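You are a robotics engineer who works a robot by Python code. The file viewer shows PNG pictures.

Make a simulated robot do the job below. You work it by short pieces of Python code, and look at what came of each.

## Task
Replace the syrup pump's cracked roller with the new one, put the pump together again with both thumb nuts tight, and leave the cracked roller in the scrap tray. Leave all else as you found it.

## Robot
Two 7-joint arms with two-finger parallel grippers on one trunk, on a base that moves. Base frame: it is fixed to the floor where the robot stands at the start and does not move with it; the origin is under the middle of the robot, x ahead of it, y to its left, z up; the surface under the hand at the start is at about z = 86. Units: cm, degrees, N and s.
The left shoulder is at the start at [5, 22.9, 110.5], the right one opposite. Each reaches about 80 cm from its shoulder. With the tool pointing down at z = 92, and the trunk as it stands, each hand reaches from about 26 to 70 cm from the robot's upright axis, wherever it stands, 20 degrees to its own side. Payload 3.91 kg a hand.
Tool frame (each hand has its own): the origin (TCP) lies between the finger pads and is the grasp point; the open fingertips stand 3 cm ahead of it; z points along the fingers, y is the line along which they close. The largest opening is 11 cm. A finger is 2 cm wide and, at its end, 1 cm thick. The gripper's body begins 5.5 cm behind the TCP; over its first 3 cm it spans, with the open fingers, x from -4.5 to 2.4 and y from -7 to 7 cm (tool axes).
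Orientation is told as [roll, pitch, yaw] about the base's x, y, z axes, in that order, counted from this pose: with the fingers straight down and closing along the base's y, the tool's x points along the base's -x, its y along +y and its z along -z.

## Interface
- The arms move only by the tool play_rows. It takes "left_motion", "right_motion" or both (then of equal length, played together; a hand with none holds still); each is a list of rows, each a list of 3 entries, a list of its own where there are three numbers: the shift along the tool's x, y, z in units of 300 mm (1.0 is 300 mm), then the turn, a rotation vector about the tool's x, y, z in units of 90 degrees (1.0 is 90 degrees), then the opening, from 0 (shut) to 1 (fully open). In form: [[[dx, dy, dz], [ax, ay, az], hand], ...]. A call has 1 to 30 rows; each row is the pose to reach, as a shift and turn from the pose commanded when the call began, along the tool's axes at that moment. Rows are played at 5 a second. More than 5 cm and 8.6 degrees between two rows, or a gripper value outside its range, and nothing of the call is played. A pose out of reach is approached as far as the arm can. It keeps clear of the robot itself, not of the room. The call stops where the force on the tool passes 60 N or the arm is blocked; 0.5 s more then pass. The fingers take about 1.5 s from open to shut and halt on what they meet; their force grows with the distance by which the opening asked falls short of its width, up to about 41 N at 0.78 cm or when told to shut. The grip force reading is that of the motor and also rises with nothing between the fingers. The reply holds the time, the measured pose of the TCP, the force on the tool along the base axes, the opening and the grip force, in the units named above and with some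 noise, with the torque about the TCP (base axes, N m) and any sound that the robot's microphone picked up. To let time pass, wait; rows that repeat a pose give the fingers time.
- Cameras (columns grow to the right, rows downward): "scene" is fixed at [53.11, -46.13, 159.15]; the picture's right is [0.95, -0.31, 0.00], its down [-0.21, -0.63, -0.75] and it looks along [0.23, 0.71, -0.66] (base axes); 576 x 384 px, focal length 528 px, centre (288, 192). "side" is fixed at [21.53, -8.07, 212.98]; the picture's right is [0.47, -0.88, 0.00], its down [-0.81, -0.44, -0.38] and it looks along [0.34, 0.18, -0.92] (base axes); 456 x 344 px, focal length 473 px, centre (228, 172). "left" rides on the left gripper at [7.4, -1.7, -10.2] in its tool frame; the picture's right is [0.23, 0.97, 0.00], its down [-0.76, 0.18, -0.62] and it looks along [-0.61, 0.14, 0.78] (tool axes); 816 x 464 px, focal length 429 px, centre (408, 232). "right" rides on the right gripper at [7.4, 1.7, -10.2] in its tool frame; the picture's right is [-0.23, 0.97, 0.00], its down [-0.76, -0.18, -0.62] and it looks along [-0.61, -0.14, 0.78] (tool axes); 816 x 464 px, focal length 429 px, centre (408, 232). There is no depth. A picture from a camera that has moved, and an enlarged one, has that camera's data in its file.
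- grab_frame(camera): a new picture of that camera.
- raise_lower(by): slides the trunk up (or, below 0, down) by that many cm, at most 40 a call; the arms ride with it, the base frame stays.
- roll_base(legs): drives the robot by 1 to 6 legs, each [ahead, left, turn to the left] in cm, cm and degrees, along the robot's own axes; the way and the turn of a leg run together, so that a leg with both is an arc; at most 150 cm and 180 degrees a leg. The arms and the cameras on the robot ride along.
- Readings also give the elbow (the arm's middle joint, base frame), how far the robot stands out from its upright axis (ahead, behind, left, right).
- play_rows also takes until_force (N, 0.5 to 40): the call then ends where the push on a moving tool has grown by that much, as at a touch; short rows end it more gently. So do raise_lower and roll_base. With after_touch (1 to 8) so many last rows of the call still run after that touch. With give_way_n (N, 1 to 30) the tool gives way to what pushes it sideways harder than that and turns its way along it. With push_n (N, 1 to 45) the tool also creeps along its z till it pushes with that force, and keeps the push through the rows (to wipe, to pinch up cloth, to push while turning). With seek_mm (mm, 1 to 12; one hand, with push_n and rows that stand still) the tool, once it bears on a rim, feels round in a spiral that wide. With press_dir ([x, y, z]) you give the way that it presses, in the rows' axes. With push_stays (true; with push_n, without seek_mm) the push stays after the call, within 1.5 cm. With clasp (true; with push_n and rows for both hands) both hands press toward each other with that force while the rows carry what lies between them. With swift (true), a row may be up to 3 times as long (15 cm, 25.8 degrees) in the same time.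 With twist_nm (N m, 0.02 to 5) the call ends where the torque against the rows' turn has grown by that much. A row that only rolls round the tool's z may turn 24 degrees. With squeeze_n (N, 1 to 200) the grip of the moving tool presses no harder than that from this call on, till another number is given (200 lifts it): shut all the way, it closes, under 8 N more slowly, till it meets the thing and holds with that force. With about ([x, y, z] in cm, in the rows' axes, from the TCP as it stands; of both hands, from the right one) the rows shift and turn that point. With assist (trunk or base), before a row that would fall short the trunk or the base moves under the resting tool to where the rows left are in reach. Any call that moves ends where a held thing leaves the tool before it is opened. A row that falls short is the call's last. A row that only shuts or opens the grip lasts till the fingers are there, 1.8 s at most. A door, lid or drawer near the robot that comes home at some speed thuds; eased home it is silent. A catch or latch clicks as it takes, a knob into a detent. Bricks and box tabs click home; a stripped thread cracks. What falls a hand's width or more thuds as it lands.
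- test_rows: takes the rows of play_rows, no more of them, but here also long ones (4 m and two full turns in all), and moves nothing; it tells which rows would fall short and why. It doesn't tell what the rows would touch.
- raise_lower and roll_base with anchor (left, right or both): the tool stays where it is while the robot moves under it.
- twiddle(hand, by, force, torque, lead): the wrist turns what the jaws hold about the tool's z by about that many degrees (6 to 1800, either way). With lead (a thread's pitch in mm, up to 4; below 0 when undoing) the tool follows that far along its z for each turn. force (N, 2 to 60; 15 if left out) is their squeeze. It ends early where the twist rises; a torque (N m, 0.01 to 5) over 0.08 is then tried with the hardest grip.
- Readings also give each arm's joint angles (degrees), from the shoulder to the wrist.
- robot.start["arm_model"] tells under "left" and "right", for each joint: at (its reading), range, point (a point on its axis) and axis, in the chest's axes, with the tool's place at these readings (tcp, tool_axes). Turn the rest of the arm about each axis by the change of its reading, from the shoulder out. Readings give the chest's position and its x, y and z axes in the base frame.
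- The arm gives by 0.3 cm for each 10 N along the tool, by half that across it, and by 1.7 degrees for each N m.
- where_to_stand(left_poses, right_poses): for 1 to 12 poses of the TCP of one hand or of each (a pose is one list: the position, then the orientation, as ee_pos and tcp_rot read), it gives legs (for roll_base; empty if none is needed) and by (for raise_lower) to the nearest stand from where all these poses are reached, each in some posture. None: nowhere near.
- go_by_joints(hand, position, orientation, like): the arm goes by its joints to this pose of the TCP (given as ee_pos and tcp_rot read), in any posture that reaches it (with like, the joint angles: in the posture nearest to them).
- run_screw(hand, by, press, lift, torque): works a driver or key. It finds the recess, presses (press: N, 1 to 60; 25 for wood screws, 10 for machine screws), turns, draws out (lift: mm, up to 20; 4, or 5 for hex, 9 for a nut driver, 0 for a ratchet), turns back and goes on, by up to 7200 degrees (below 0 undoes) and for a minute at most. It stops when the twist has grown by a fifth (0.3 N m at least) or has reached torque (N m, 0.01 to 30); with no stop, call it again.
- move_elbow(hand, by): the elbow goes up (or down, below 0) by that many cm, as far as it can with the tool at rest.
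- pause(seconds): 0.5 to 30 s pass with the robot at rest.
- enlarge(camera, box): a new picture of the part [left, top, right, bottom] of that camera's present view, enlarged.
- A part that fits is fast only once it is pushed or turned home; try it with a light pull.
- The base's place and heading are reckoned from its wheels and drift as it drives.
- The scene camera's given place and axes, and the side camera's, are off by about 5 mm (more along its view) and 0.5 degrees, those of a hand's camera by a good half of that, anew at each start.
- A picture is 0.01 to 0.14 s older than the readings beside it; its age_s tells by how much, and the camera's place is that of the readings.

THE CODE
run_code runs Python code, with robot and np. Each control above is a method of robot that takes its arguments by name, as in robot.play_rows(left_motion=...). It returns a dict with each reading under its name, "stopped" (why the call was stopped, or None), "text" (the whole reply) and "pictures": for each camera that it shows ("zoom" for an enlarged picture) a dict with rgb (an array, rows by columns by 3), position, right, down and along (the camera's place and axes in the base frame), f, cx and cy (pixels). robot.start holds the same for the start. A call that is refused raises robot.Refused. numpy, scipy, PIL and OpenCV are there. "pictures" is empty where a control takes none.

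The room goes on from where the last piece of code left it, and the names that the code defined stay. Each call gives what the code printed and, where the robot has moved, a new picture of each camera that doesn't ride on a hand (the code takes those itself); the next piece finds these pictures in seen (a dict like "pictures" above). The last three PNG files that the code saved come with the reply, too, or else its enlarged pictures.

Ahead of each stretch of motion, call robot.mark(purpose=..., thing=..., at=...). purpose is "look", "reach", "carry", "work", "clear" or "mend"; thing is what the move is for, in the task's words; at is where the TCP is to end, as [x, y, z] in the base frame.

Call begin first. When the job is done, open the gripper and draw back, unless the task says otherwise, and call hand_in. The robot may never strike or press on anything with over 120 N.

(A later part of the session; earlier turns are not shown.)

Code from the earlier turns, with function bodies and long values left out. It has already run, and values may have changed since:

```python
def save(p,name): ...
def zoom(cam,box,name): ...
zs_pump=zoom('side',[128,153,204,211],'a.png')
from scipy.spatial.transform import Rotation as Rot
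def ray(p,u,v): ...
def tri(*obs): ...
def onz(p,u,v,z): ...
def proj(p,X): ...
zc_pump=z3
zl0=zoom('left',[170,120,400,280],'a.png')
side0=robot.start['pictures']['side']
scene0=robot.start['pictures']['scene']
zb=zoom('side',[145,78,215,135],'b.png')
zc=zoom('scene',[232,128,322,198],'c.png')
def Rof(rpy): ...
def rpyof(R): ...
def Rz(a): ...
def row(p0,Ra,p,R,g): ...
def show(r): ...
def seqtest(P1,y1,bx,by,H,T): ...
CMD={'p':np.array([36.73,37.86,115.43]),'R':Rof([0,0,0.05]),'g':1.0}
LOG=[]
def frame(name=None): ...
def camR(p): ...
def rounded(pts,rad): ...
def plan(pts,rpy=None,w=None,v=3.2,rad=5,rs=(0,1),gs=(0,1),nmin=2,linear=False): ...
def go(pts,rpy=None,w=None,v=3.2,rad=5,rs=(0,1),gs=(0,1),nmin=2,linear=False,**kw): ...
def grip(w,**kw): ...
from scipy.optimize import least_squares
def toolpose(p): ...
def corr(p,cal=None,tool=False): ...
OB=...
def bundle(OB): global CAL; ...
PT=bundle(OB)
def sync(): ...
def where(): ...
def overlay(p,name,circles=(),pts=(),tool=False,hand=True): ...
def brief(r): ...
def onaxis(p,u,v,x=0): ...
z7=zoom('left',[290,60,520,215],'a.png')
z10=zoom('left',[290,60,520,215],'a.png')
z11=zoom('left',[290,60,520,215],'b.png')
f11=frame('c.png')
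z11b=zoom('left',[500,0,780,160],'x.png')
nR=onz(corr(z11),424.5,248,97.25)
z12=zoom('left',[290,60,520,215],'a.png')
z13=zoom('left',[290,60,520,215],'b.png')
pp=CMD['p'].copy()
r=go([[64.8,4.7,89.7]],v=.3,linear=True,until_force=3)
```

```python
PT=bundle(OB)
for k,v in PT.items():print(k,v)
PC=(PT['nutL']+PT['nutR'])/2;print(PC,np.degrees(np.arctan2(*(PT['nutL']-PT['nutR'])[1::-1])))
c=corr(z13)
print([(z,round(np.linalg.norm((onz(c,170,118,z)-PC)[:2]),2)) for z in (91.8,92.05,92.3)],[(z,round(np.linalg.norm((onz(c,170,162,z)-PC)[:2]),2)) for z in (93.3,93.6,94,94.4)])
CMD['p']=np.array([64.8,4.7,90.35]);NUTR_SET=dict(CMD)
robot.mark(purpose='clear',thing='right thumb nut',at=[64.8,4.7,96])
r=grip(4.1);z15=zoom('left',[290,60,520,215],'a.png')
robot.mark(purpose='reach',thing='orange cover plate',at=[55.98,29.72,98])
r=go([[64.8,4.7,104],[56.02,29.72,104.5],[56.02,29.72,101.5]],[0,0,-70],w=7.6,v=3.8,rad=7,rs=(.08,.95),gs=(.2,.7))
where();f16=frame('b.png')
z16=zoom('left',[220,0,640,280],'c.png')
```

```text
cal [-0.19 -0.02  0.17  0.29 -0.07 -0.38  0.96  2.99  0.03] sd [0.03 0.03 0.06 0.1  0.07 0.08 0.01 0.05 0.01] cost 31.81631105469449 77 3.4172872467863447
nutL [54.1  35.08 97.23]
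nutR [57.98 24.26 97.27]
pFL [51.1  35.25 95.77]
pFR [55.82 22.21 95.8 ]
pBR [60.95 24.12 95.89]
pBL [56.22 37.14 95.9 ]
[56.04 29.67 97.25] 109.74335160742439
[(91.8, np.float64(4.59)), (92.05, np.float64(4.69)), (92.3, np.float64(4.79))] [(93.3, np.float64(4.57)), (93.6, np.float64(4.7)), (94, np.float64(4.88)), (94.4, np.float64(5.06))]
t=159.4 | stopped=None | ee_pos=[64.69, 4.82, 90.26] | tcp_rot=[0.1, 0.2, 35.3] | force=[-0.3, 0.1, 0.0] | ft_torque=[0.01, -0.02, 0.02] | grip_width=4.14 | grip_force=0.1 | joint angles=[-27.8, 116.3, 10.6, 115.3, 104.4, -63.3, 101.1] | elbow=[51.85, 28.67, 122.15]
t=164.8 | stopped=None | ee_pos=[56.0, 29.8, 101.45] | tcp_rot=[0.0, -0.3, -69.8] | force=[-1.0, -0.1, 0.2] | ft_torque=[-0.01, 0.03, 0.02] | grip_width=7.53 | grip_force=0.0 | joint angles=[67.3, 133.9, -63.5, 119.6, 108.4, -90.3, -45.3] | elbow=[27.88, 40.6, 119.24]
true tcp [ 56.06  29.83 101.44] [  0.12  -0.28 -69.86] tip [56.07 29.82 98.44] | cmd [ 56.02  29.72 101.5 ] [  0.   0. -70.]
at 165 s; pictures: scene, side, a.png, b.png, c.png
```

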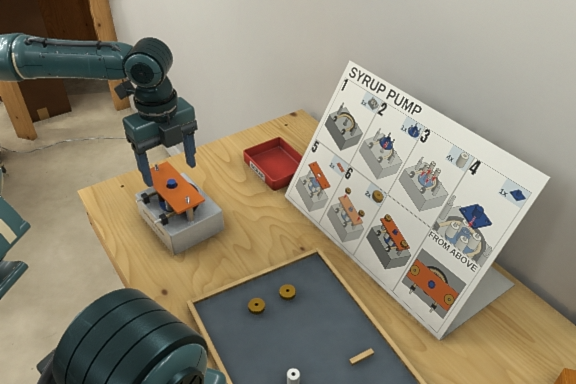

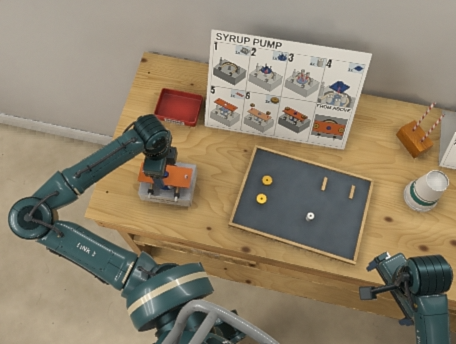

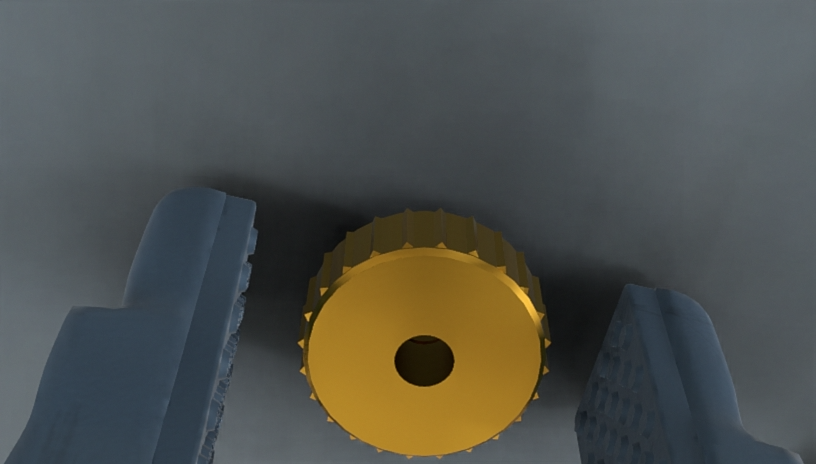

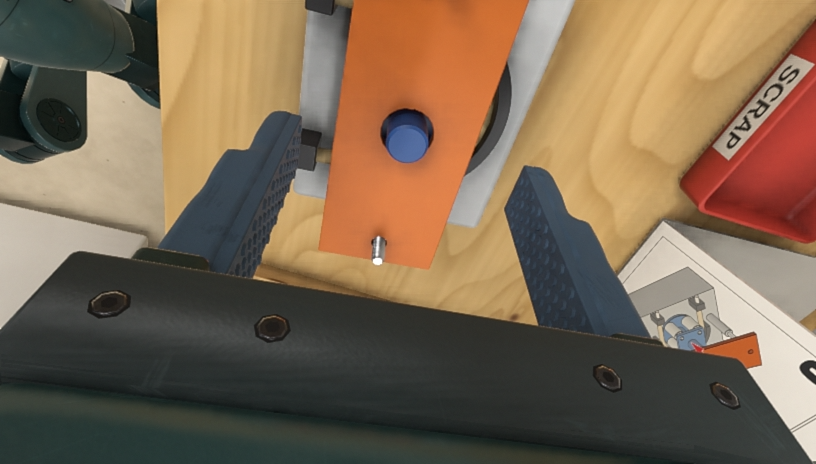

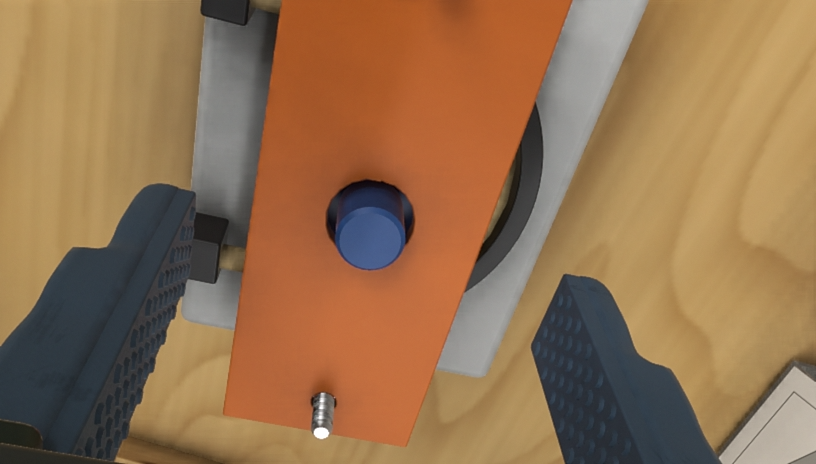

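```python
c=corr(z16);ct=corr(z16,tool=True)
h=101.47-95.85
for n,uv in [('FR',(224,414)),('BR',(408,446)),('F0',(282,0)),('B0',(573,0)),('hole',(323,402))]:
    print(n,onz(c,*uv,95.85),onz(ct,*uv,h))
print('knob',tri((c,370,238),(corr(z11b),188,237),(corr(zl0),359.5,362)))
print('studR',onz(c,321.5,432.5,97.17),'studL',onz(corr(z11b),734,49,97.17),onz(corr(z7),424,186,97.17))
robot.mark(purpose='reach',thing='orange cover plate',at=[56.02,29.68,98.05])
r=go([[56.02,29.68,98.05]],[0,0,-70.2],w=6.6,v=1.4)
where();z17=zoom('left',[220,0,640,280],'a.png');f17=frame('b.png')
zz=zoom('scene',[120,145,240,265],'c.png')
```

```text
FR [55.77 22.32 95.85] [-6.92 -2.87  5.62]
BR [60.95 24.25 95.85] [-6.89  2.65  5.62]
F0 [51.95 32.67 95.85] [ 4.1  -2.9   5.62]
B0 [56.7  35.82 95.85] [5.43 2.66 5.62]
hole [57.93 24.31 95.85] [-5.8  -0.16  5.62]
knob (array([55.94, 29.73, 96.91]), [0.06, 0.03, 0.07])
studR [57.94 24.35 97.17] studL [54.   35.19 97.17] [54.13 35.01 97.17]
t=165.9 | stopped=None | ee_pos=[55.84, 29.81, 97.9] | tcp_rot=[0.1, -0.2, -70.3] | force=[0.3, 0.8, -0.4] | ft_torque=[0.0, 0.0, 0.02] | grip_width=6.62 | grip_force=0.0 | joint angles=[67.7, 133.8, -70.1, 121.7, 104.9, -84.7, -45.3] | elbow=[28.02, 40.64, 119.17]
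true tcp [56.   29.7  97.99] [  0.08  -0.21 -70.36] tip [56.   29.7  94.99] | cmd [56.02 29.68 98.05] [  0.    0.  -70.2]
at 166 s; pictures: scene, side, a.png, b.png, c.png
```

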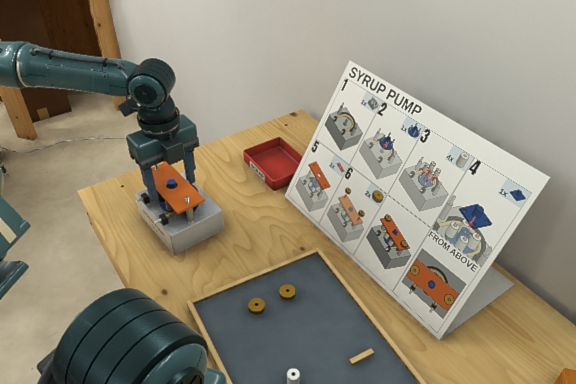

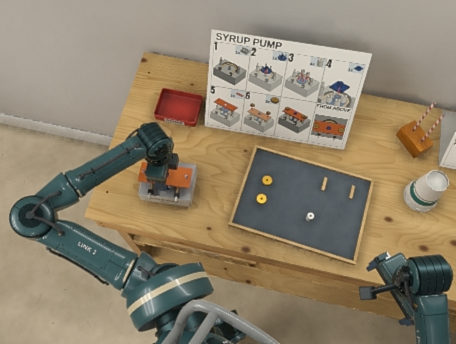

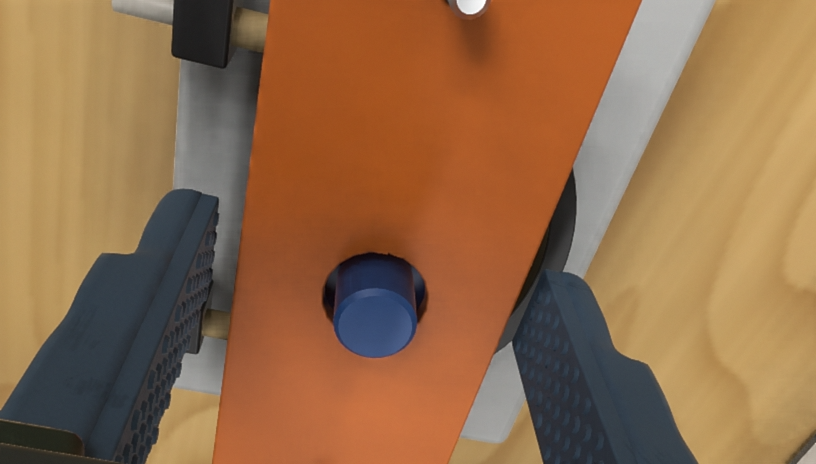

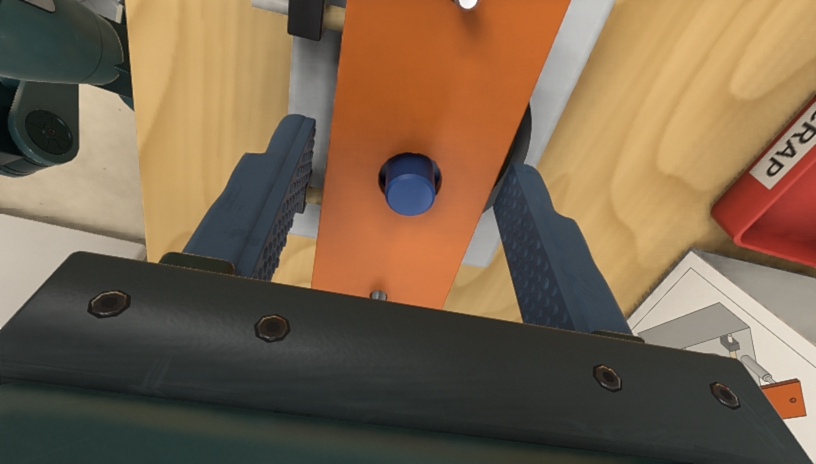

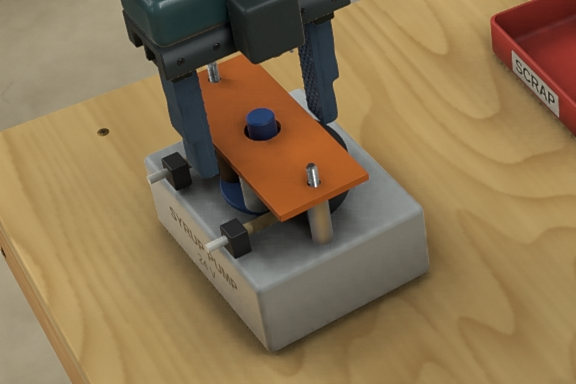

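```python
zs_m2=zoom('side',[245,155,365,245],'b.png');zc_m2=zoom('scene',[230,275,390,384],'c.png')
robot.mark(purpose='carry',thing='orange cover plate',at=[77.5,-12.8,90.8])
r=grip(0,squeeze_n=20);PLATE_GET=dict(CMD);t_plate,R_plate=where()
z18=zoom('left',[220,0,640,320],'x.png')
r=go([CMD['p']+[0,0,2.4]],v=.6,until_force=8)
where();z19=zoom('left',[220,0,640,320],'x.png')
```

```text
t=167.0 | stopped=None | ee_pos=[55.84, 29.8, 97.91] | tcp_rot=[0.1, -0.3, -70.4] | force=[0.3, 0.8, 0.7] | ft_torque=[-0.05, 0.01, -0.03] | grip_width=5.55 | grip_force=19.6 | joint angles=[67.7, 133.8, -70.1, 121.7, 104.9, -84.7, -45.3] | elbow=[28.02, 40.64, 119.17]
true tcp [56.   29.68 98.  ] [  0.1   -0.23 -70.38] tip [56.01 29.67 95.  ] | cmd [56.02 29.68 98.05] [  0.    0.  -70.2]
t=168.8 | stopped=None | ee_pos=[55.94, 29.69, 100.35] | tcp_rot=[0.1, -0.3, -70.4] | force=[-0.9, -1.1, -0.4] | ft_torque=[-0.03, -0.01, 0.0] | grip_width=5.55 | grip_force=20.1 | joint angles=[67.1, 133.9, -65.2, 120.4, 107.6, -88.5, -45.5] | elbow=[27.94, 40.9, 119.23]
true tcp [ 56.01  29.71 100.37] [  0.1   -0.17 -70.4 ] tip [56.02 29.7  97.37] | cmd [ 56.02  29.68 100.45] [  0.    0.  -70.2]
at 169 s; pictures: scene, side, b.png, c.png, x.png
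```

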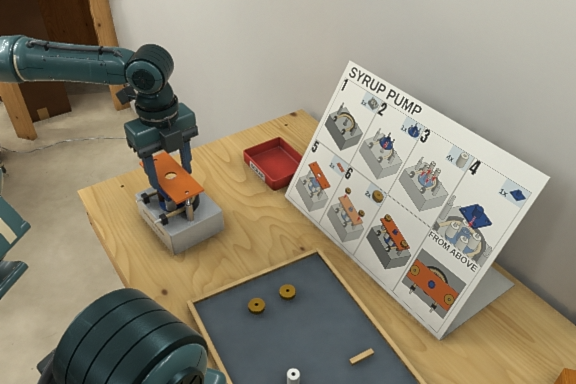

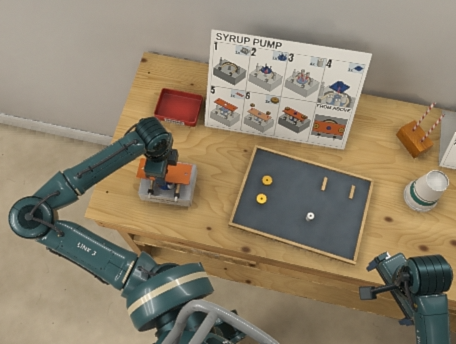

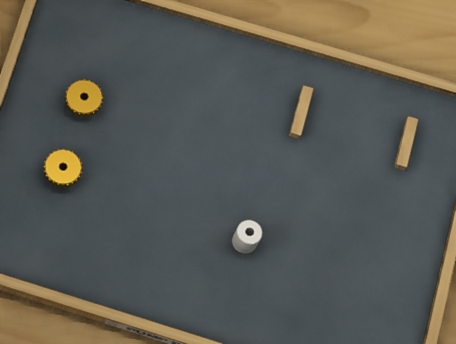

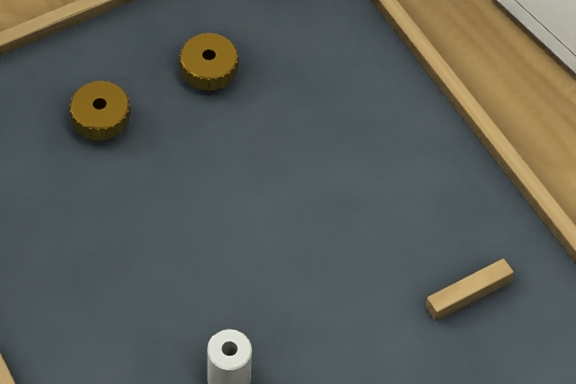

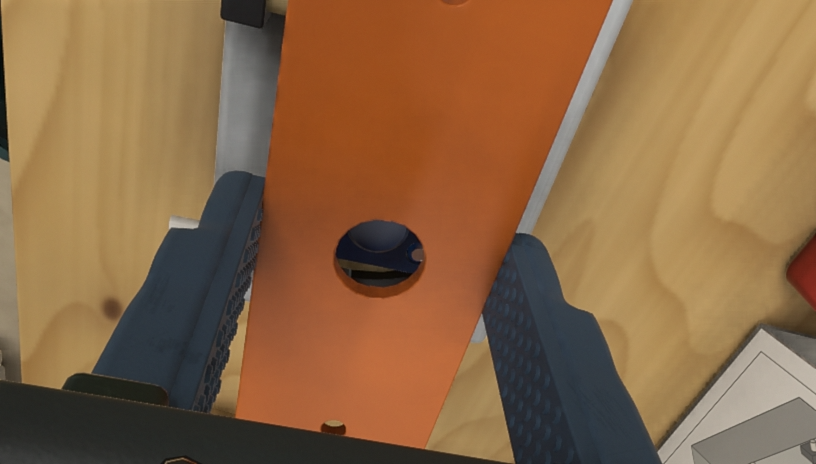

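```python
MATL=np.array([70.5,5.95,88.14]);MATR=onz(corr(z15),424,361,88.14);print(MATR)
MATR=np.array([64.83,4.78,88.14])
K=[(PT['nutL'],(zc_pump,211.5,61),(zs_pump,91.5,98.5)),(PT['nutR'],(zc_pump,311,163.5),(zs_pump,347,133)),(PT['pFL'],(zc_pump,164,89),(zs_pump,59,164)),(PT['pFR'],(zc_pump,280,218),(zs_pump,365,204)),(PT['pBR'],(zc_pump,369,175),(zs_pump,386,92)),(PT['pBL'],(zc_pump,246,53),(zs_pump,85,52)),
(MATL,(zc_m2,208.5,54.5),(zs_m2,84,96.5)),(MATR,(zc_m2,99.5,103.5),(zs_m2,63,166.5))]
def fcorr(p,c):
    M=camR(p)@Rot.from_rotvec(c[3:],degrees=True).as_matrix();q=dict(p);q.update(position=p['position']+c[:3],right=M[:,0],down=M[:,1],along=M[:,2]);return q
FC={}
for i,n in [(1,'scene'),(2,'side')]:
    def res(c):
        e=list(c[:3]/.7)+list(c[3:]/.5)
        for k in K:
            p,u,v=k[i];e+=list((proj(fcorr(p,c),k[0])-[u,v])/p['f']*100/.07)
        return e
    s=least_squares(res,np.zeros(6));FC[n]=s.x;print(n,s.x,s.cost)
sc=lambda p:fcorr(p,FC['scene']);sd=lambda p:fcorr(p,FC['side'])
ROLL,e=tri((sc(zc_m2),229.5,348.5),(sd(zs_m2),249.5,232));print('roller',ROLL,e)
r1,e=tri((sc(zc_m2),470,285),(sd(zs_m2),302,110.5));print('rest1',r1,e)
r2=onz(sd(zs_m2),407,141.5,r1[2]);print('rest2',r2,(r1+r2)/2,np.degrees(np.arctan2(*(r1-r2)[1::-1])))
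for n,a,b in [('NL',(105,123),(70,218)),('NR',(273,290),(323,270)),('FL',(299,48),(123,59))]:
    print(n,*tri((sc(zc),*a),(sd(zb),*b)))
print('box bottom',tri((sc(zc_pump),272,351),(sd(zs_pump),375,319)),'board BL',tri((sc(scene0),286,197),(sd(side0),205,126)))
```

```text
[64.76  4.77 88.14]
scene [-0.2  -0.5   0.08 -0.19  0.29 -0.01] 5.620208313583574
side [ 0.21  0.16 -0.69  0.15 -0.04  0.03] 1.782402465815332
roller [66.38 -9.29 89.12] [0.0, 0.0]
rest1 [77.5  -8.83 87.42] [0.02, 0.02]
rest2 [ 78.91 -16.68  87.42] [ 78.21 -12.75  87.42] 100.13399945605637
NL [73.23 45.09 88.84] [0.05, 0.05]
NR [76.4  32.44 89.37] [0.05, 0.05]
FL [82.26 47.53 88.92] [0.01, 0.01]
box bottom (array([53.87, 21.33, 86.52]), [0.05, 0.05]) board BL (array([78.28, 30.53, 86.01]), [0.07, 0.07])
at 169 s; pictures: none, as the robot has not moved
```

```python
robot.mark(purpose='carry',thing='orange cover plate',at=[78.2,-12.75,90.1])
r=go([[56.6,28.8,103],[78.2,-12.75,98],[78.2,-12.75,91.1]],[0,0,-79.9],v=4.0,rad=6,rs=(.1,.9))
r=go([[78.2,-12.75,89.3]],v=.3,linear=True,until_force=3)
t,R=where();z20=zoom('left',[220,0,640,320],'a.png')
zc_p3=zoom('scene',[124,160,220,224],'b.png');zs_p3=zoom('side',[128,153,204,211],'c.png')
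```

```text
t=173.5 | stopped=None | ee_pos=[78.09, -12.65, 91.06] | tcp_rot=[0.0, -0.1, -79.8] | force=[0.3, -0.1, -0.4] | ft_torque=[0.0, -0.01, 0.02] | grip_width=5.55 | grip_force=20.3 | joint angles=[79.3, 38.9, -70.8, 62.7, 76.7, -96.9, -23.1] | elbow=[59.83, 11.03, 106.47]
t=175.0 | stopped=stopped in row 5 (left hand): the force on the tool changed by as much as was asked; the commanded pose now lies on the row's line, as far along as the tool got | ee_pos=[78.04, -12.72, 90.3] | tcp_rot=[0.0, -0.2, -79.8] | force=[-0.3, -0.4, 0.3] | ft_torque=[-0.03, -0.02, 0.03] | grip_width=5.55 | grip_force=20.3 | joint angles=[78.4, 38.9, -70.7, 62.6, 76.4, -96.1, -23.2] | elbow=[59.95, 11.3, 106.33]
true tcp [ 78.27 -12.77  90.32] [  0.11  -0.14 -79.76] tip [ 78.28 -12.78  87.32] | cmd [ 78.2  -12.75  89.3 ] [  0.    0.  -79.9]
at 175 s; pictures: scene, side, a.png, b.png, c.png
```

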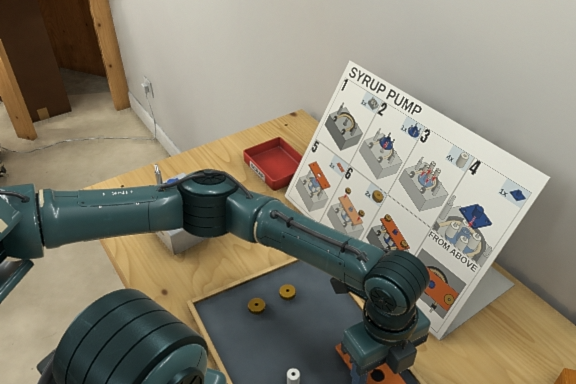

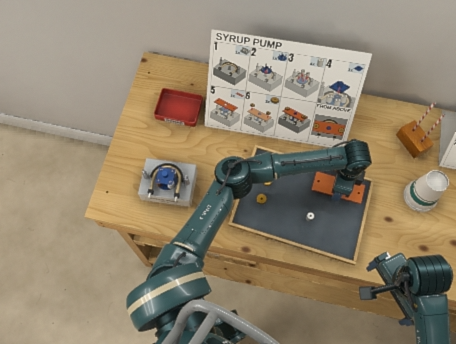

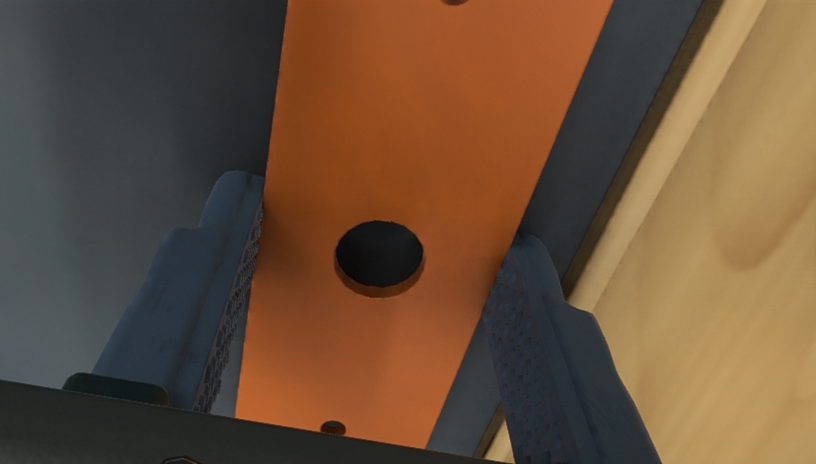

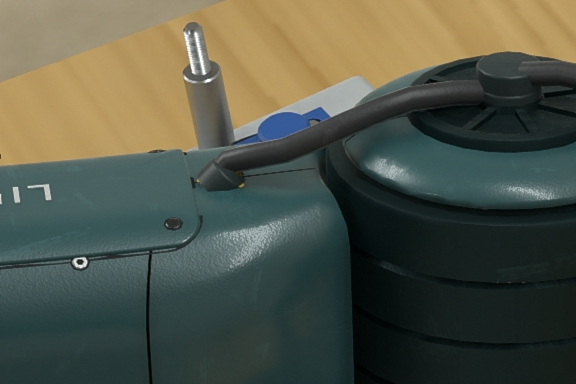

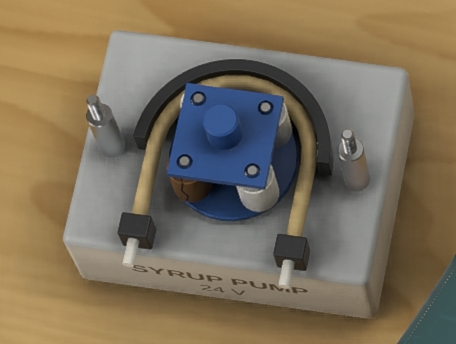

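```python
pins_s=np.array([onz(sd(zs_p3),*uv,95.15) for uv in [(183,162),(253,171),(265.5,107),(197.5,98.5)]]);print(pins_s,pins_s.mean(0))
CMD['p']=np.array([78.2,-12.75,90.35]);PLATE_SET=dict(CMD)
robot.mark(purpose='clear',thing='orange cover plate',at=[78.2,-12.75,96])
r=grip(6.7);z21=zoom('left',[220,0,640,320],'a.png')
robot.mark(purpose='reach',thing='blue rotor cap',at=[55.97,29.7,98.65])
r=go([[78.2,-12.75,102],[55.97,29.7,104.5],[55.97,29.7,101.3]],[0,0,-70],w=3.4,v=4.2,rad=7,rs=(.1,.9),gs=(.2,.7))
where();z22=zoom('left',[270,30,550,230],'b.png');zc_p4=zoom('scene',[124,160,220,224],'c.png')
```

```text
[[53.95 30.64 95.15]
 [55.07 27.64 95.15]
 [58.02 28.75 95.15]
 [56.91 31.68 95.15]] [55.99 29.68 95.15]
t=175.6 | stopped=None | ee_pos=[78.04, -12.72, 90.29] | tcp_rot=[0.0, -0.2, -79.8] | force=[-0.1, 0.2, -0.2] | ft_torque=[0.03, 0.03, 0.0] | grip_width=6.73 | grip_force=0.0 | joint angles=[78.4, 38.9, -70.7, 62.6, 76.4, -96.1, -23.2] | elbow=[59.95, 11.3, 106.33]
t=180.5 | stopped=None | ee_pos=[55.92, 29.68, 101.21] | tcp_rot=[-0.2, -0.2, -70.1] | force=[0.4, -0.7, 0.3] | ft_torque=[0.03, 0.03, -0.01] | grip_width=3.31 | grip_force=0.1 | joint angles=[75.4, 131.2, -66.2, 120.0, 105.0, -96.0, -43.4] | elbow=[28.7, 41.5, 116.42]
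true tcp [ 55.97  29.53 100.98] [ -0.34  -0.15 -70.16] tip [55.96 29.52 97.98] | cmd [ 55.97  29.7  101.3 ] [  0.   0. -70.]
at 181 s; pictures: scene, side, a.png, b.png, c.png
```

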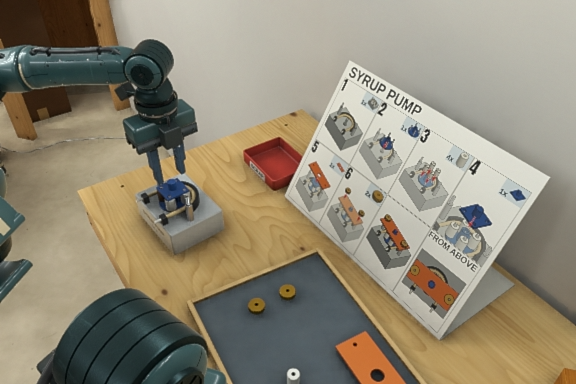

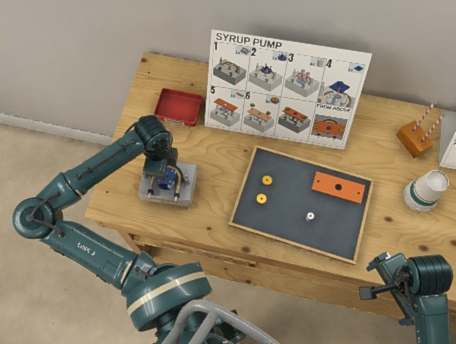

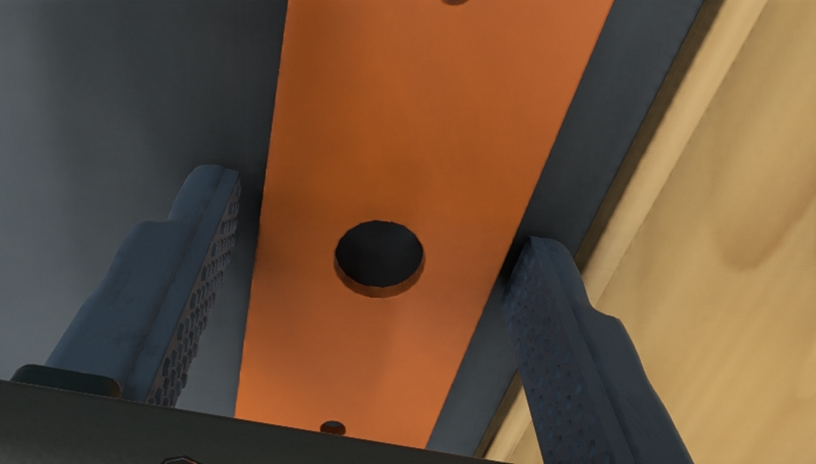

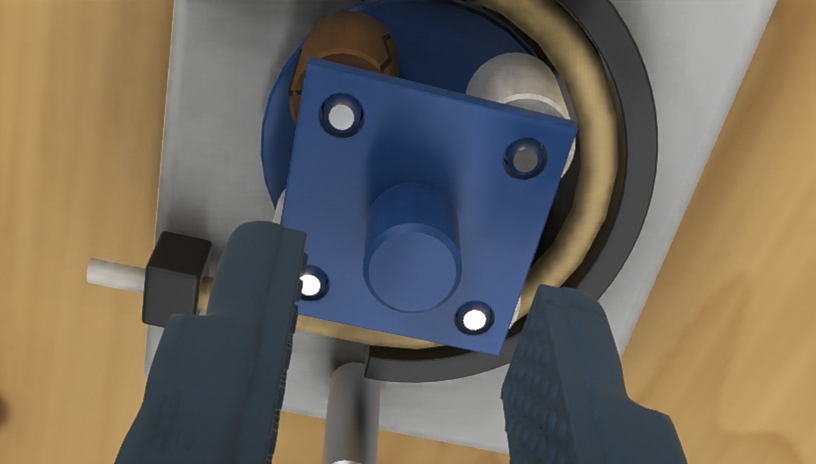

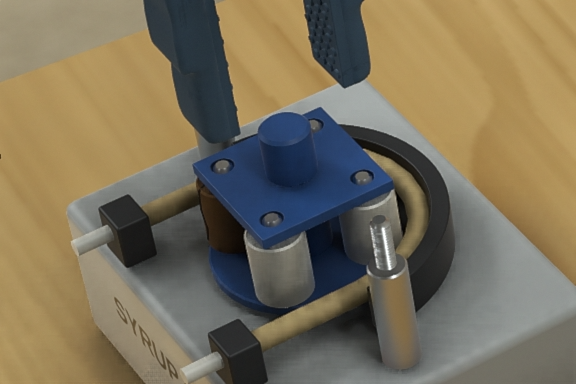

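```python
for n,a,b in [('pinFL',(222,163),(183,161)),('pinFR',(272,216),(253,170)),('pinBR',(362,174),(265.5,106.5)),('knob',(283.5,129),(220,119)),('cFR',(266,241),(265,185)),('cFL',(193,161),(168,173)),('cBR',(392,181),(283,94)),('cBL',(322,108),(187,83))]:
    print(n,*tri((sc(zc_p4),*a),(sd(zs_p3),*b)))
ct=corr(z22,tool=True)
for h in (5.7,5.9,6.1):
    P=np.array([onz(ct,*uv,h) for uv in [(341,118),(308,285),(474.5,320),(525,161)]]);print(h,P.mean(0),np.linalg.norm(P-np.roll(P,1,0),axis=1),np.degrees(np.arctan2(*(P[0]+P[3]-P[1]-P[2])[1::-1])))
    P=np.array([onz(ct,*uv,h) for uv in [(307,64),(501,355),(578,128)]]);print('  corners',P[:2].mean(0),np.linalg.norm(P-np.roll(P,1,0),axis=1))
print([onz(ct,412,272,h) for h in (4.1,4.3,4.5)])
```

```text
pinFL [54.01 30.66 95.19] [0.03, 0.03]
pinFR [55.1  27.63 95.27] [0.02, 0.02]
pinBR [58.03 28.73 95.25] [0.02, 0.02]
knob [56.02 29.71 96.83] [0.01, 0.01]
cFR [54.78 26.85 95.04] [0.0, 0.0]
cFL [53.18 30.92 95.28] [0.03, 0.03]
cBR [58.92 28.39 95.07] [0.05, 0.05]
cBL [57.4  32.56 95.01] [0.02, 0.02]
5.7 [ 0.2  -0.01  5.7 ] [3.03 3.01 3.04 3.01] -0.11146907371518393
  corners [ 0.24 -0.01  5.7 ] [4.35 6.12 4.31]
5.9 [0.11 0.01 5.9 ] [3.07 3.05 3.08 3.05] -0.11146907371518493
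  corners [0.16 0.02 5.9 ] [4.4  6.2  4.37]
6.1 [0.02 0.03 6.1 ] [3.11 3.09 3.12 3.09] -0.1114690737151777
  corners [0.07 0.04 6.1 ] [4.46 6.28 4.42]
[array([ 0.15, -0.01,  4.1 ]), array([0.06, 0.02, 4.3 ]), array([-0.04,  0.04,  4.5 ])]
at 181 s; pictures: none, as the robot has not moved
```

```python
r=go([[55.98,29.72,98.6]],[0,0,-70],w=2.8,v=1.2)
z23=zoom('left',[270,60,550,260],'a.png')
robot.mark(purpose='carry',thing='blue rotor cap',at=[60.4,0.3,90.8])
r=grip(0,squeeze_n=20);CAP_GET=dict(CMD);where()
z24=zoom('left',[270,60,550,260],'b.png')
r=go([CMD['p']+[0,0,1.6]],v=.6,until_force=8)
where();z25=zoom('left',[270,60,550,260],'c.png');zc_p5=zoom('scene',[124,160,220,224],'d.png')
```

```text
t=181.9 | stopped=None | ee_pos=[55.86, 29.76, 98.32] | tcp_rot=[0.1, 0.0, -70.0] | force=[0.4, 0.0, 1.0] | ft_torque=[-0.03, -0.04, 0.02] | grip_width=2.69 | grip_force=0.2 | joint angles=[75.5, 131.7, -71.6, 121.5, 102.0, -91.3, -43.5] | elbow=[28.5, 41.54, 116.26]
t=182.9 | stopped=None | ee_pos=[55.86, 29.77, 98.32] | tcp_rot=[0.1, 0.0, -70.0] | force=[-0.3, 0.0, 0.9] | ft_torque=[0.02, 0.02, -0.02] | grip_width=1.47 | grip_force=18.4 | joint angles=[75.5, 131.7, -71.6, 121.5, 102.0, -91.3, -43.5] | elbow=[28.5, 41.54, 116.26]
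true tcp [55.95 29.71 98.43] [ -0.01  -0.03 -70.04] tip [55.95 29.71 95.43] | cmd [55.98 29.72 98.6 ] [  0.   0. -70.]
t=184.1 | stopped=None | ee_pos=[56.08, 29.74, 100.14] | tcp_rot=[0.1, 0.0, -70.0] | force=[-0.6, 0.3, 0.2] | ft_torque=[0.02, -0.01, -0.02] | grip_width=1.47 | grip_force=17.7 | joint angles=[75.0, 131.6, -68.2, 120.6, 103.8, -93.9, -43.6] | elbow=[28.44, 41.39, 116.81]
true tcp [ 56.05  29.84 100.15] [ -0.04   0.06 -70.16] tip [56.05 29.84 97.15] | cmd [ 55.98  29.72 100.2 ] [  0.   0. -70.]
at 184 s; pictures: scene, side, b.png, c.png, d.png
```

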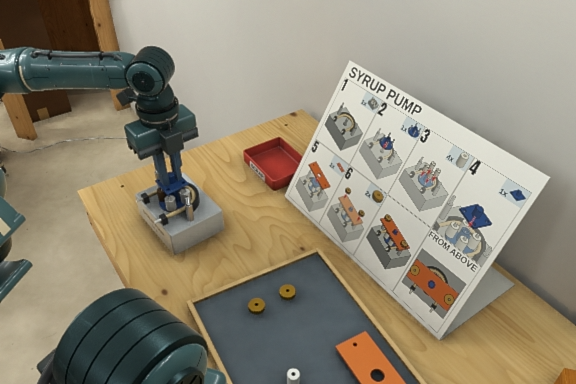

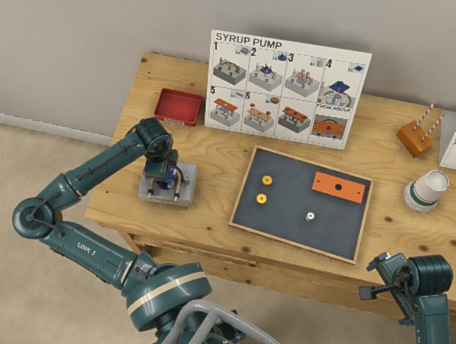

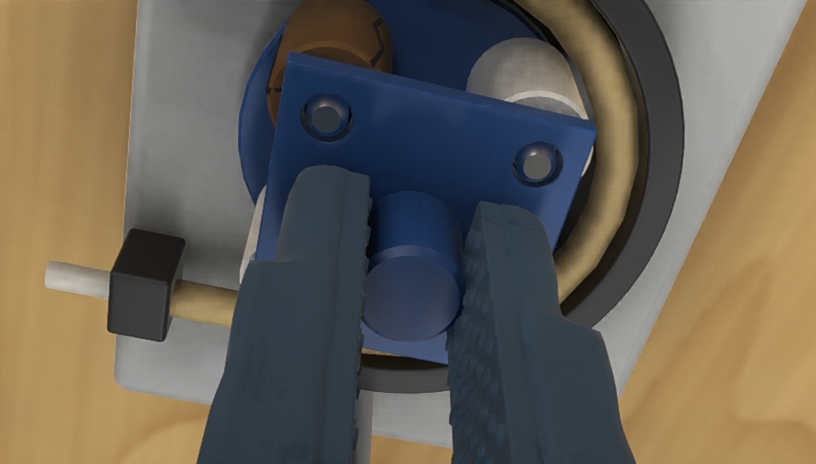

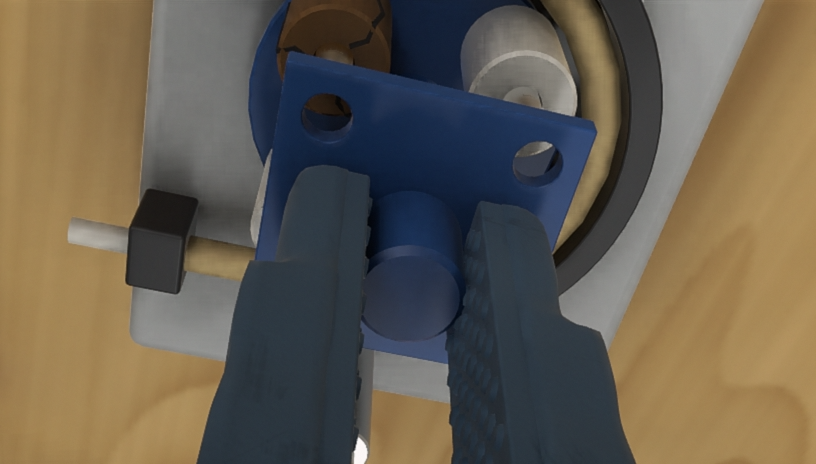

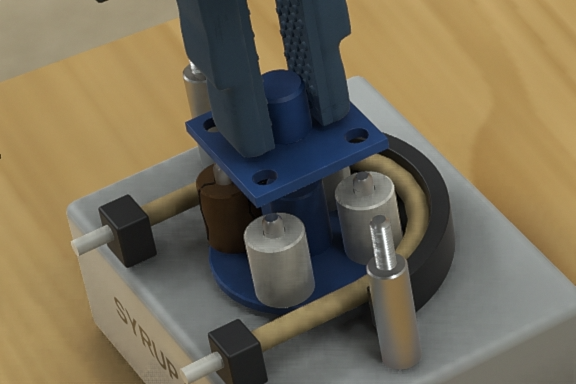

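```python
r=go([[55.98,29.72,104],[60.4,0.3,100.5],[60.4,0.3,91.5]],[0,0,-70],v=3.8,rad=6)
r=go([[60.4,0.3,89.9]],v=.3,linear=True,until_force=3)
t,R=where();z26=zoom('left',[270,60,550,260],'a.png')
zc_p6=zoom('scene',[124,160,220,224],'b.png');zs_p6=zoom('side',[128,153,204,211],'c.png')
```

```text
t=188.0 | stopped=None | ee_pos=[60.35, 0.45, 91.36] | tcp_rot=[0.1, 0.0, -70.0] | force=[1.0, 0.0, -1.2] | ft_torque=[-0.03, 0.03, 0.0] | grip_width=1.47 | grip_force=17.8 | joint angles=[56.6, 73.6, -53.3, 122.8, 84.8, -98.5, 10.9] | elbow=[53.49, 29.58, 105.94]
t=189.6 | stopped=stopped in row 5 (left hand): the force on the tool changed by as much as was asked; the commanded pose now lies on the row's line, as far along as the tool got | ee_pos=[60.17, 0.16, 90.6] | tcp_rot=[0.1, 0.0, -70.0] | force=[-0.4, -0.1, 1.5] | ft_torque=[-0.03, 0.0, -0.03] | grip_width=1.47 | grip_force=17.7 | joint angles=[55.6, 73.3, -53.8, 122.6, 83.7, -97.5, 10.8] | elbow=[53.51, 29.41, 105.81]
true tcp [60.38  0.32 90.7 ] [  0.06   0.05 -70.15] tip [60.38  0.33 87.7 ] | cmd [60.4  0.3 89.9] [  0.   0. -70.]
at 190 s; pictures: scene, side, a.png, b.png, c.png
```

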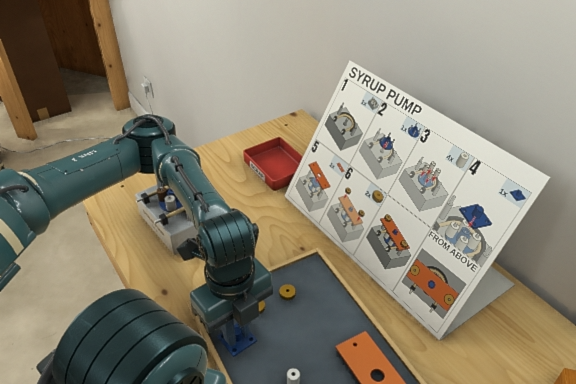

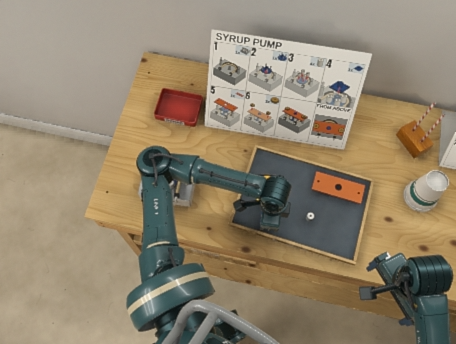

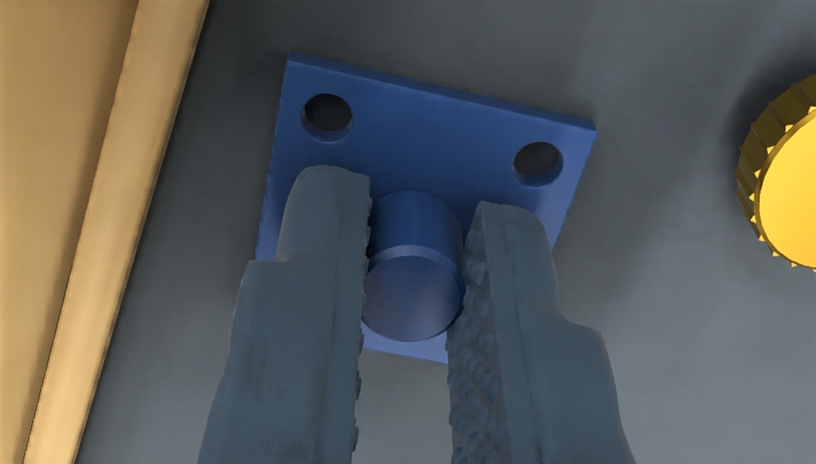

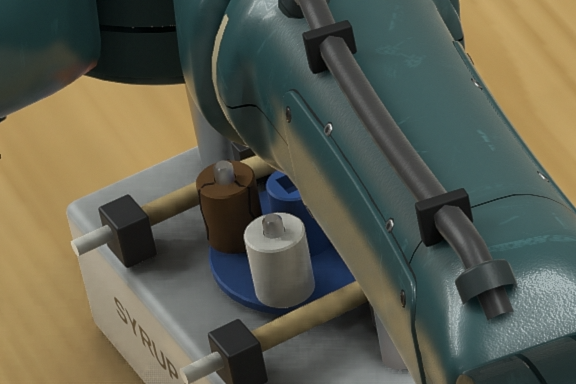

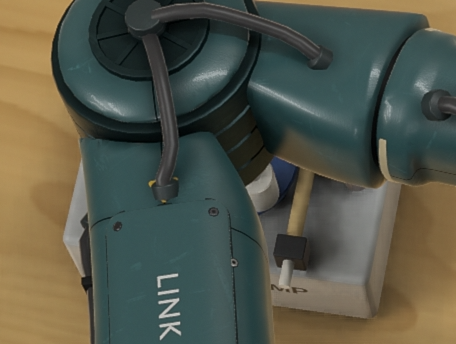

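```python
AM=robot.start['arm_model']['left'];AT=np.array(AM['at']);RNG=np.array(AM['range'])
CH=np.array([12.06,-4.93,110.5]);CHR=Rz(-35.13)
def fk(q):
    R=np.eye(3);t=np.zeros(3);P=[];A=[]
    for i in range(7):
        p=np.array(AM['point'][i]);a=np.array(AM['axis'][i]);P.append(R@p+t);A.append(R@a)
        Ri=Rot.from_rotvec(a*np.radians(q[i]-AT[i])).as_matrix()
        t=R@(p-Ri@p)+t;R=R@Ri
    return CHR@(R@AM['tcp']+t)+CH,CHR@R@np.array(AM['tool_axes']).T,np.array(P)@CHR.T+CH,np.array(A)@CHR.T
def simik(q,poses,n=25):
    q=np.array(q,float);out=[]
    for p1,R1 in poses:
        p0,Ra,_,_=fk(q);rv=Rot.from_matrix(R1@Ra.T).as_rotvec()
        for s in np.linspace(0,1,n+1)[1:]:
            pt=p0+(np.array(p1)-p0)*s;Rt=Rot.from_rotvec(rv*s).as_matrix()@Ra
            for it in range(3):
                p,R,P,A=fk(q);J=np.r_[np.cross(A,p-P).T/100,A.T]
                q+=np.degrees(np.linalg.pinv(J)@np.r_[(pt-p)/100,Rot.from_matrix(Rt@R.T).as_rotvec()])
        out.append((q.copy(),fk(q)[2][3]))
    return out
for (a,_,ca),(b,_,cb) in zip(LOG[8:-1],LOG[9:]):
    if np.linalg.norm(np.array(a['left_ee_pos'])-b['left_ee_pos'])>10:
        q,e=simik(a['left_joint angles'],[(b['left_ee_pos'],Rof(b['left_tcp_rot']))])[-1]
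        print(b['t'],a['left_elbow'],'->',b['left_elbow'],'pred',e,q-b['left_joint angles'])
print(fk(r['left_joint angles'])[0])
for q,e in simik(r['left_joint angles'],[([60.4,.3,101],Rof([0,0,-70])),([54,30.6,104],Rof([0,0,-25])),([54,30.6,97],Rof([0,0,-25])),([77,40,100],Rof([0,0,-25])),([77,40,91],Rof([0,0,-25])),([72,30,104],Rof([0,0,-25])),([66,-9,100],Rof([0,0,-25])),([66,-9,91],Rof([0,0,-25]))]):print(q,e)
```

```text
87.6 [53.55, 28.15, 120.39] -> [32.17, 39.55, 121.32] pred [43.1  35.3  97.06] [-71.18 -67.7  117.05   0.02 -28.48 -55.59   7.82]
157.2 [32.34, 39.98, 121.34] -> [51.77, 28.89, 122.16] pred [ 52.01  31.62 105.8 ] [ 69.73 -38.89 -49.5   -0.03 -20.98 -34.19   2.89]
164.8 [51.85, 28.67, 122.15] -> [27.88, 40.6, 119.24] pred [ 27.48  38.67 124.33] [-13.08   5.14   3.22  -0.08   6.89   9.54  -3.94]
173.5 [27.94, 40.9, 119.23] -> [59.83, 11.03, 106.47] pred [ 59.72  10.43 104.1 ] [-5.97 -2.39 13.26  0.12 -9.24 -5.94 -1.67]
180.5 [59.95, 11.3, 106.33] -> [28.7, 41.5, 116.42] pred [ 28.84  41.65 114.99] [ 3.14 -1.   -0.05 -0.15 -0.74 -3.09  0.76]
188.0 [28.44, 41.39, 116.81] -> [53.49, 29.58, 105.94] pred [ 53.91  29.67 107.49] [ 10.42   1.44 -11.34   0.01   1.89   2.77   0.54]
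[60.36  0.39 90.26]
[  69.57   69.08  -46.82  119.53   95.69 -114.36   14.07] [ 55.61  27.2  107.45]
[ 73.94 135.34 -60.05 120.07 109.33 -99.83  -0.48] [ 26.43  41.11 117.22]
[ 76.06 136.17 -74.47 124.32 101.5  -89.07  -0.46] [ 25.9   41.28 116.09]
[  69.95   91.1   -50.54   52.46   78.18 -105.52  -30.  ] [ 48.27  35.53 111.37]
[ 60.36  94.22 -65.61  55.5   94.65 -86.92 -28.27] [ 47.2   36.31 111.45]
[  67.43   99.61  -48.89   82.86   91.42 -109.11   -5.05] [ 44.69  37.79 113.13]
[  75.12   49.69  -53.81   99.2    83.75 -115.71   55.15] [ 59.4   17.38 106.18]
[  64.94   52.03  -57.46  101.41   77.17 -104.66   53.5 ] [ 58.28  19.16 102.84]
at 190 s; pictures: none, as the robot has not moved
```

```python
def swivel(q,by):
    q=np.array(q,float);p0,Ra,P,A=fk(q);zt=P[3,2]+by
    for it in range(600):
        p,R,P,A=fk(q);J=np.r_[np.cross(A,p-P).T/100,A.T]
        if abs(P[3,2]-zt)<.15:break
        nv=np.linalg.svd(J)[2][-1];dz=np.cross(A[:3],P[3]-P[:3])[:,2]@nv[:3]
        q+=nv*np.sign(dz)*np.sign(zt-P[3,2])*.5+np.degrees(np.linalg.pinv(J)@np.r_[(p0-p)/100,Rot.from_matrix(Ra@R.T).as_rotvec()])
    return q
Y=Rof([0,0,-25])
for by in (8,13):
    print(by)
    for q,e in simik(swivel(r['left_joint angles'],by),[([60.4,.3,101],Rof([0,0,-70])),([54,30.6,103],Y),([54,30.6,97],Y),([77,40,100],Y),([77,40,91],Y),([72,28,101],Y),([66,-9,99],Y),([66,-9,91],Y),([66,-9,99],Y),([54,30.6,104],Y),([60.4,.3,100],Rof([0,0,-70])),([60.4,.3,91],Rof([0,0,-70]))]):print(q,e)
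print('roller top',[(z,onz(sc(zc_p6),224,179,z)) for z in (94.5,94.7)],[(z,onz(sc(zc_p6),274,232,z)) for z in (94.5,94.7)])
print('dia',np.linalg.norm(onz(sc(zc_p6),244,233,94.6)-onz(sc(zc_p6),305,231,94.6)))
print('tube end',tri((sc(zc_p4),75,247),(sd(zs_p3),128,263)))
```

```text
8
[ 123.95   73.07 -109.54  119.52  104.75  -96.7    10.77] [ 53.73  29.34 115.99]
[ 133.65  123.54  -85.6   120.86   89.61 -137.37    6.3 ] [35.59 39.45 99.94]
[ 132.23  131.83  -93.86  124.32   81.41 -128.63    0.59] [31.84 39.02 97.51]
[ 128.4    90.87 -106.95   52.45   76.09 -106.5   -30.24] [ 48.4   35.43 110.94]
[ 121.03   94.36 -117.72   55.5    86.31  -91.39  -28.23] [ 47.17  36.32 109.4 ]
[ 128.01   98.23 -104.46   87.2    83.31 -112.87   -1.58] [ 45.76  37.2  108.56]
[ 115.56   53.71 -110.41   99.68  104.7   -88.19   53.18] [ 57.96  19.97 118.44]
[ 107.7    53.97 -114.3   101.4    98.34  -78.47   54.51] [ 58.69  19.6  115.71]
[ 115.57   53.71 -110.41   99.68  104.7   -88.18   53.18] [ 57.96  19.97 118.44]
[ 135.31  121.96  -85.06  120.06   90.5  -139.56    7.35] [ 36.5   39.32 100.16]
[ 125.31   73.17 -112.95  120.12  103.98  -94.67   10.63] [ 53.63  29.45 116.07]
[ 115.6    74.15 -119.75  122.53   93.06  -82.16   11.51] [ 54.04  29.41 113.99]
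13
[ 148.57   67.3  -138.98  119.52  110.35  -86.84    7.65] [ 52.16  29.2  120.96]
[ 160.67  124.16  -99.09  120.86   79.16 -152.71    3.67] [40.7  35.64 95.51]
[ 154.81  133.96 -101.72  124.32   69.25 -144.05   -5.23] [36.25 34.99 92.13]
[ 152.27   91.09 -129.86   52.45   75.11 -106.97  -30.36] [ 48.46  35.39 110.74]
[ 147.93   96.36 -138.37   55.49   80.2   -94.64  -28.61] [ 47.25  36.15 107.91]
[ 152.44  100.   -124.02   87.2    78.55 -117.17   -2.33] [ 46.45  36.55 106.66]
[ 129.37   48.65 -129.98   99.68  113.51  -78.44   49.78] [ 56.47  19.03 123.23]
[ 121.13   48.29 -133.43  101.4   107.3   -68.28   52.09] [ 57.86  17.95 120.55]
[ 129.37   48.65 -129.99   99.68  113.52  -78.44   49.78] [ 56.47  19.03 123.23]
[ 157.69  122.16  -96.84  120.06   82.81 -151.72    6.1 ] [40.61 36.36 96.7 ]
[ 146.52   68.06 -138.28  120.12  108.79  -86.16    8.13] [ 52.38  29.25 120.37]
[ 135.78   68.26 -143.98  122.53   97.86  -73.25   10.64] [ 53.76  28.4  118.38]
roller top [(94.5, array([54.  , 30.73, 94.5 ])), (94.7, array([54.  , 30.49, 94.7 ]))] [(94.5, array([55.09, 27.8 , 94.5 ])), (94.7, array([55.09, 27.57, 94.7 ]))]
dia 1.8375168292746253
tube end (array([49.2 , 31.02, 92.78]), [0.03, 0.03])
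at 190 s; pictures: none, as the robot has not moved
```

```python
Y7=Rof([0,0,-70])
qh=simik(r['left_joint angles'],[([60.4,.3,101],Y7),([54,30.6,101],Y)])[-1][0];print(qh,fk(qh)[2][3])
for by in (7,12):
    print(by,swivel(qh,by))
    for q,e in simik(swivel(qh,by),[([54,30.6,97],Y),([77,40,100],Y),([77,40,91],Y),([72,28,101],Y),([66,-9,99],Y),([66,-9,91],Y),([66,-9,99],Y),([54,30.6,104],Y),([60.4,.3,100],Y7),([60.4,.3,91],Y7),([56,30,102],Y7),([78,-13,91],Y7),([56,30,102],Y7),([65,5,91],Y)]):print(q,e)
```

```text
[ 71.93 136.98 -65.53 122.28 107.42 -92.8   -1.33] [ 25.82  40.88 117.93]
7 [ 54.93 143.3  -63.11 122.28 115.57 -78.93  -6.79]
[ 55.22 141.25 -69.95 124.32 110.65 -72.83  -5.18] [ 26.21  38.63 124.18]
[  32.17   93.32  -18.03   52.46   83.5  -102.93  -29.57] [ 47.96  35.69 112.51]
[ 30.04  96.31 -42.02  55.5  101.25 -83.44 -28.76] [ 47.35  36.09 113.04]
[ 32.25 109.73 -34.48  87.21 106.59 -90.19  -3.57] [ 43.38  37.18 119.33]
[-40.28 139.72  32.95  99.69 124.57 -68.39  43.97] [ 54.3   16.83 127.99]
[-49.11 140.64  30.1  101.41 118.93 -57.51  46.94] [ 56.33  15.01 125.3 ]
[-40.27 139.73  32.94  99.69 124.58 -68.39  43.96] [ 54.3   16.83 127.99]
[ 61.42 140.93 -58.33 120.07 115.08 -89.48  -4.71] [ 25.23  39.31 122.42]
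[  52.39   60.84  -26.23  120.13   88.7  -124.07   14.06] [ 55.84  24.84 102.23]
[  36.95   64.86  -28.67  122.54   78.42 -109.56    9.48] [ 53.29  27.87 100.34]
[ 51.31 140.5  -59.19 118.95 117.25 -79.49 -50.94] [ 27.39  38.01 125.57]
[-67.34 149.27  40.32  62.45 126.86 -69.04 -18.92] [ 58.89   8.13 119.61]
[ -13.82   55.41   74.1   118.95   72.45 -151.92  -44.56] [41.95 34.58 94.82]
[  21.94   49.56    1.07  114.99   61.35 -127.21   33.09] [50.57 24.85 92.63]
12 [ 42.65 148.51 -62.92 122.28 123.36 -68.69 -12.8 ]
[ 41.96 145.31 -68.43 124.32 118.47 -62.18 -10.45] [ 27.45  35.68 129.16]
[  6.8  105.8  -19.89  52.46 110.15 -89.73 -31.16] [ 47.37  34.92 118.45]
[ 10.8   99.98 -31.74  55.51 110.15 -78.94 -30.03] [ 47.7   35.54 115.08]
[ 17.27 119.08 -32.89  87.21 118.78 -79.58  -8.02] [ 43.1   35.   124.48]
[-36.06 145.89  24.25  99.69 132.52 -62.73  39.02] [ 52.72  14.88 130.54]
[-45.25 147.04  21.76 101.41 127.6  -51.37  41.99] [ 55.08  12.66 127.77]
[-36.06 145.89  24.24  99.69 132.52 -62.73  39.02] [ 52.72  14.88 130.54]
[ 52.32 145.46 -58.11 120.07 120.2  -81.66  -8.82] [ 24.87  37.26 126.36]
[-18.44 123.78  19.95 120.13 117.5  -73.19   2.51] [ 50.    27.41 126.79]
[-31.29 124.05  16.51 122.54 106.43 -59.5    7.41] [ 52.84  25.39 124.74]
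[ 47.54 142.27 -58.98 118.95 119.59 -76.38 -52.67] [ 27.43  37.1  127.1 ]
[-66.17 150.53  37.01  62.46 129.95 -67.73 -20.03] [ 58.66   7.65 120.18]
[ 51.51 140.41 -59.2  118.95 117.14 -79.66 -50.86] [ 27.39  38.06 125.49]
[-28.91 111.03  16.77 114.99 101.57 -70.2   41.38] [ 51.84  30.2  119.78]
at 190 s; pictures: none, as the robot has not moved
```

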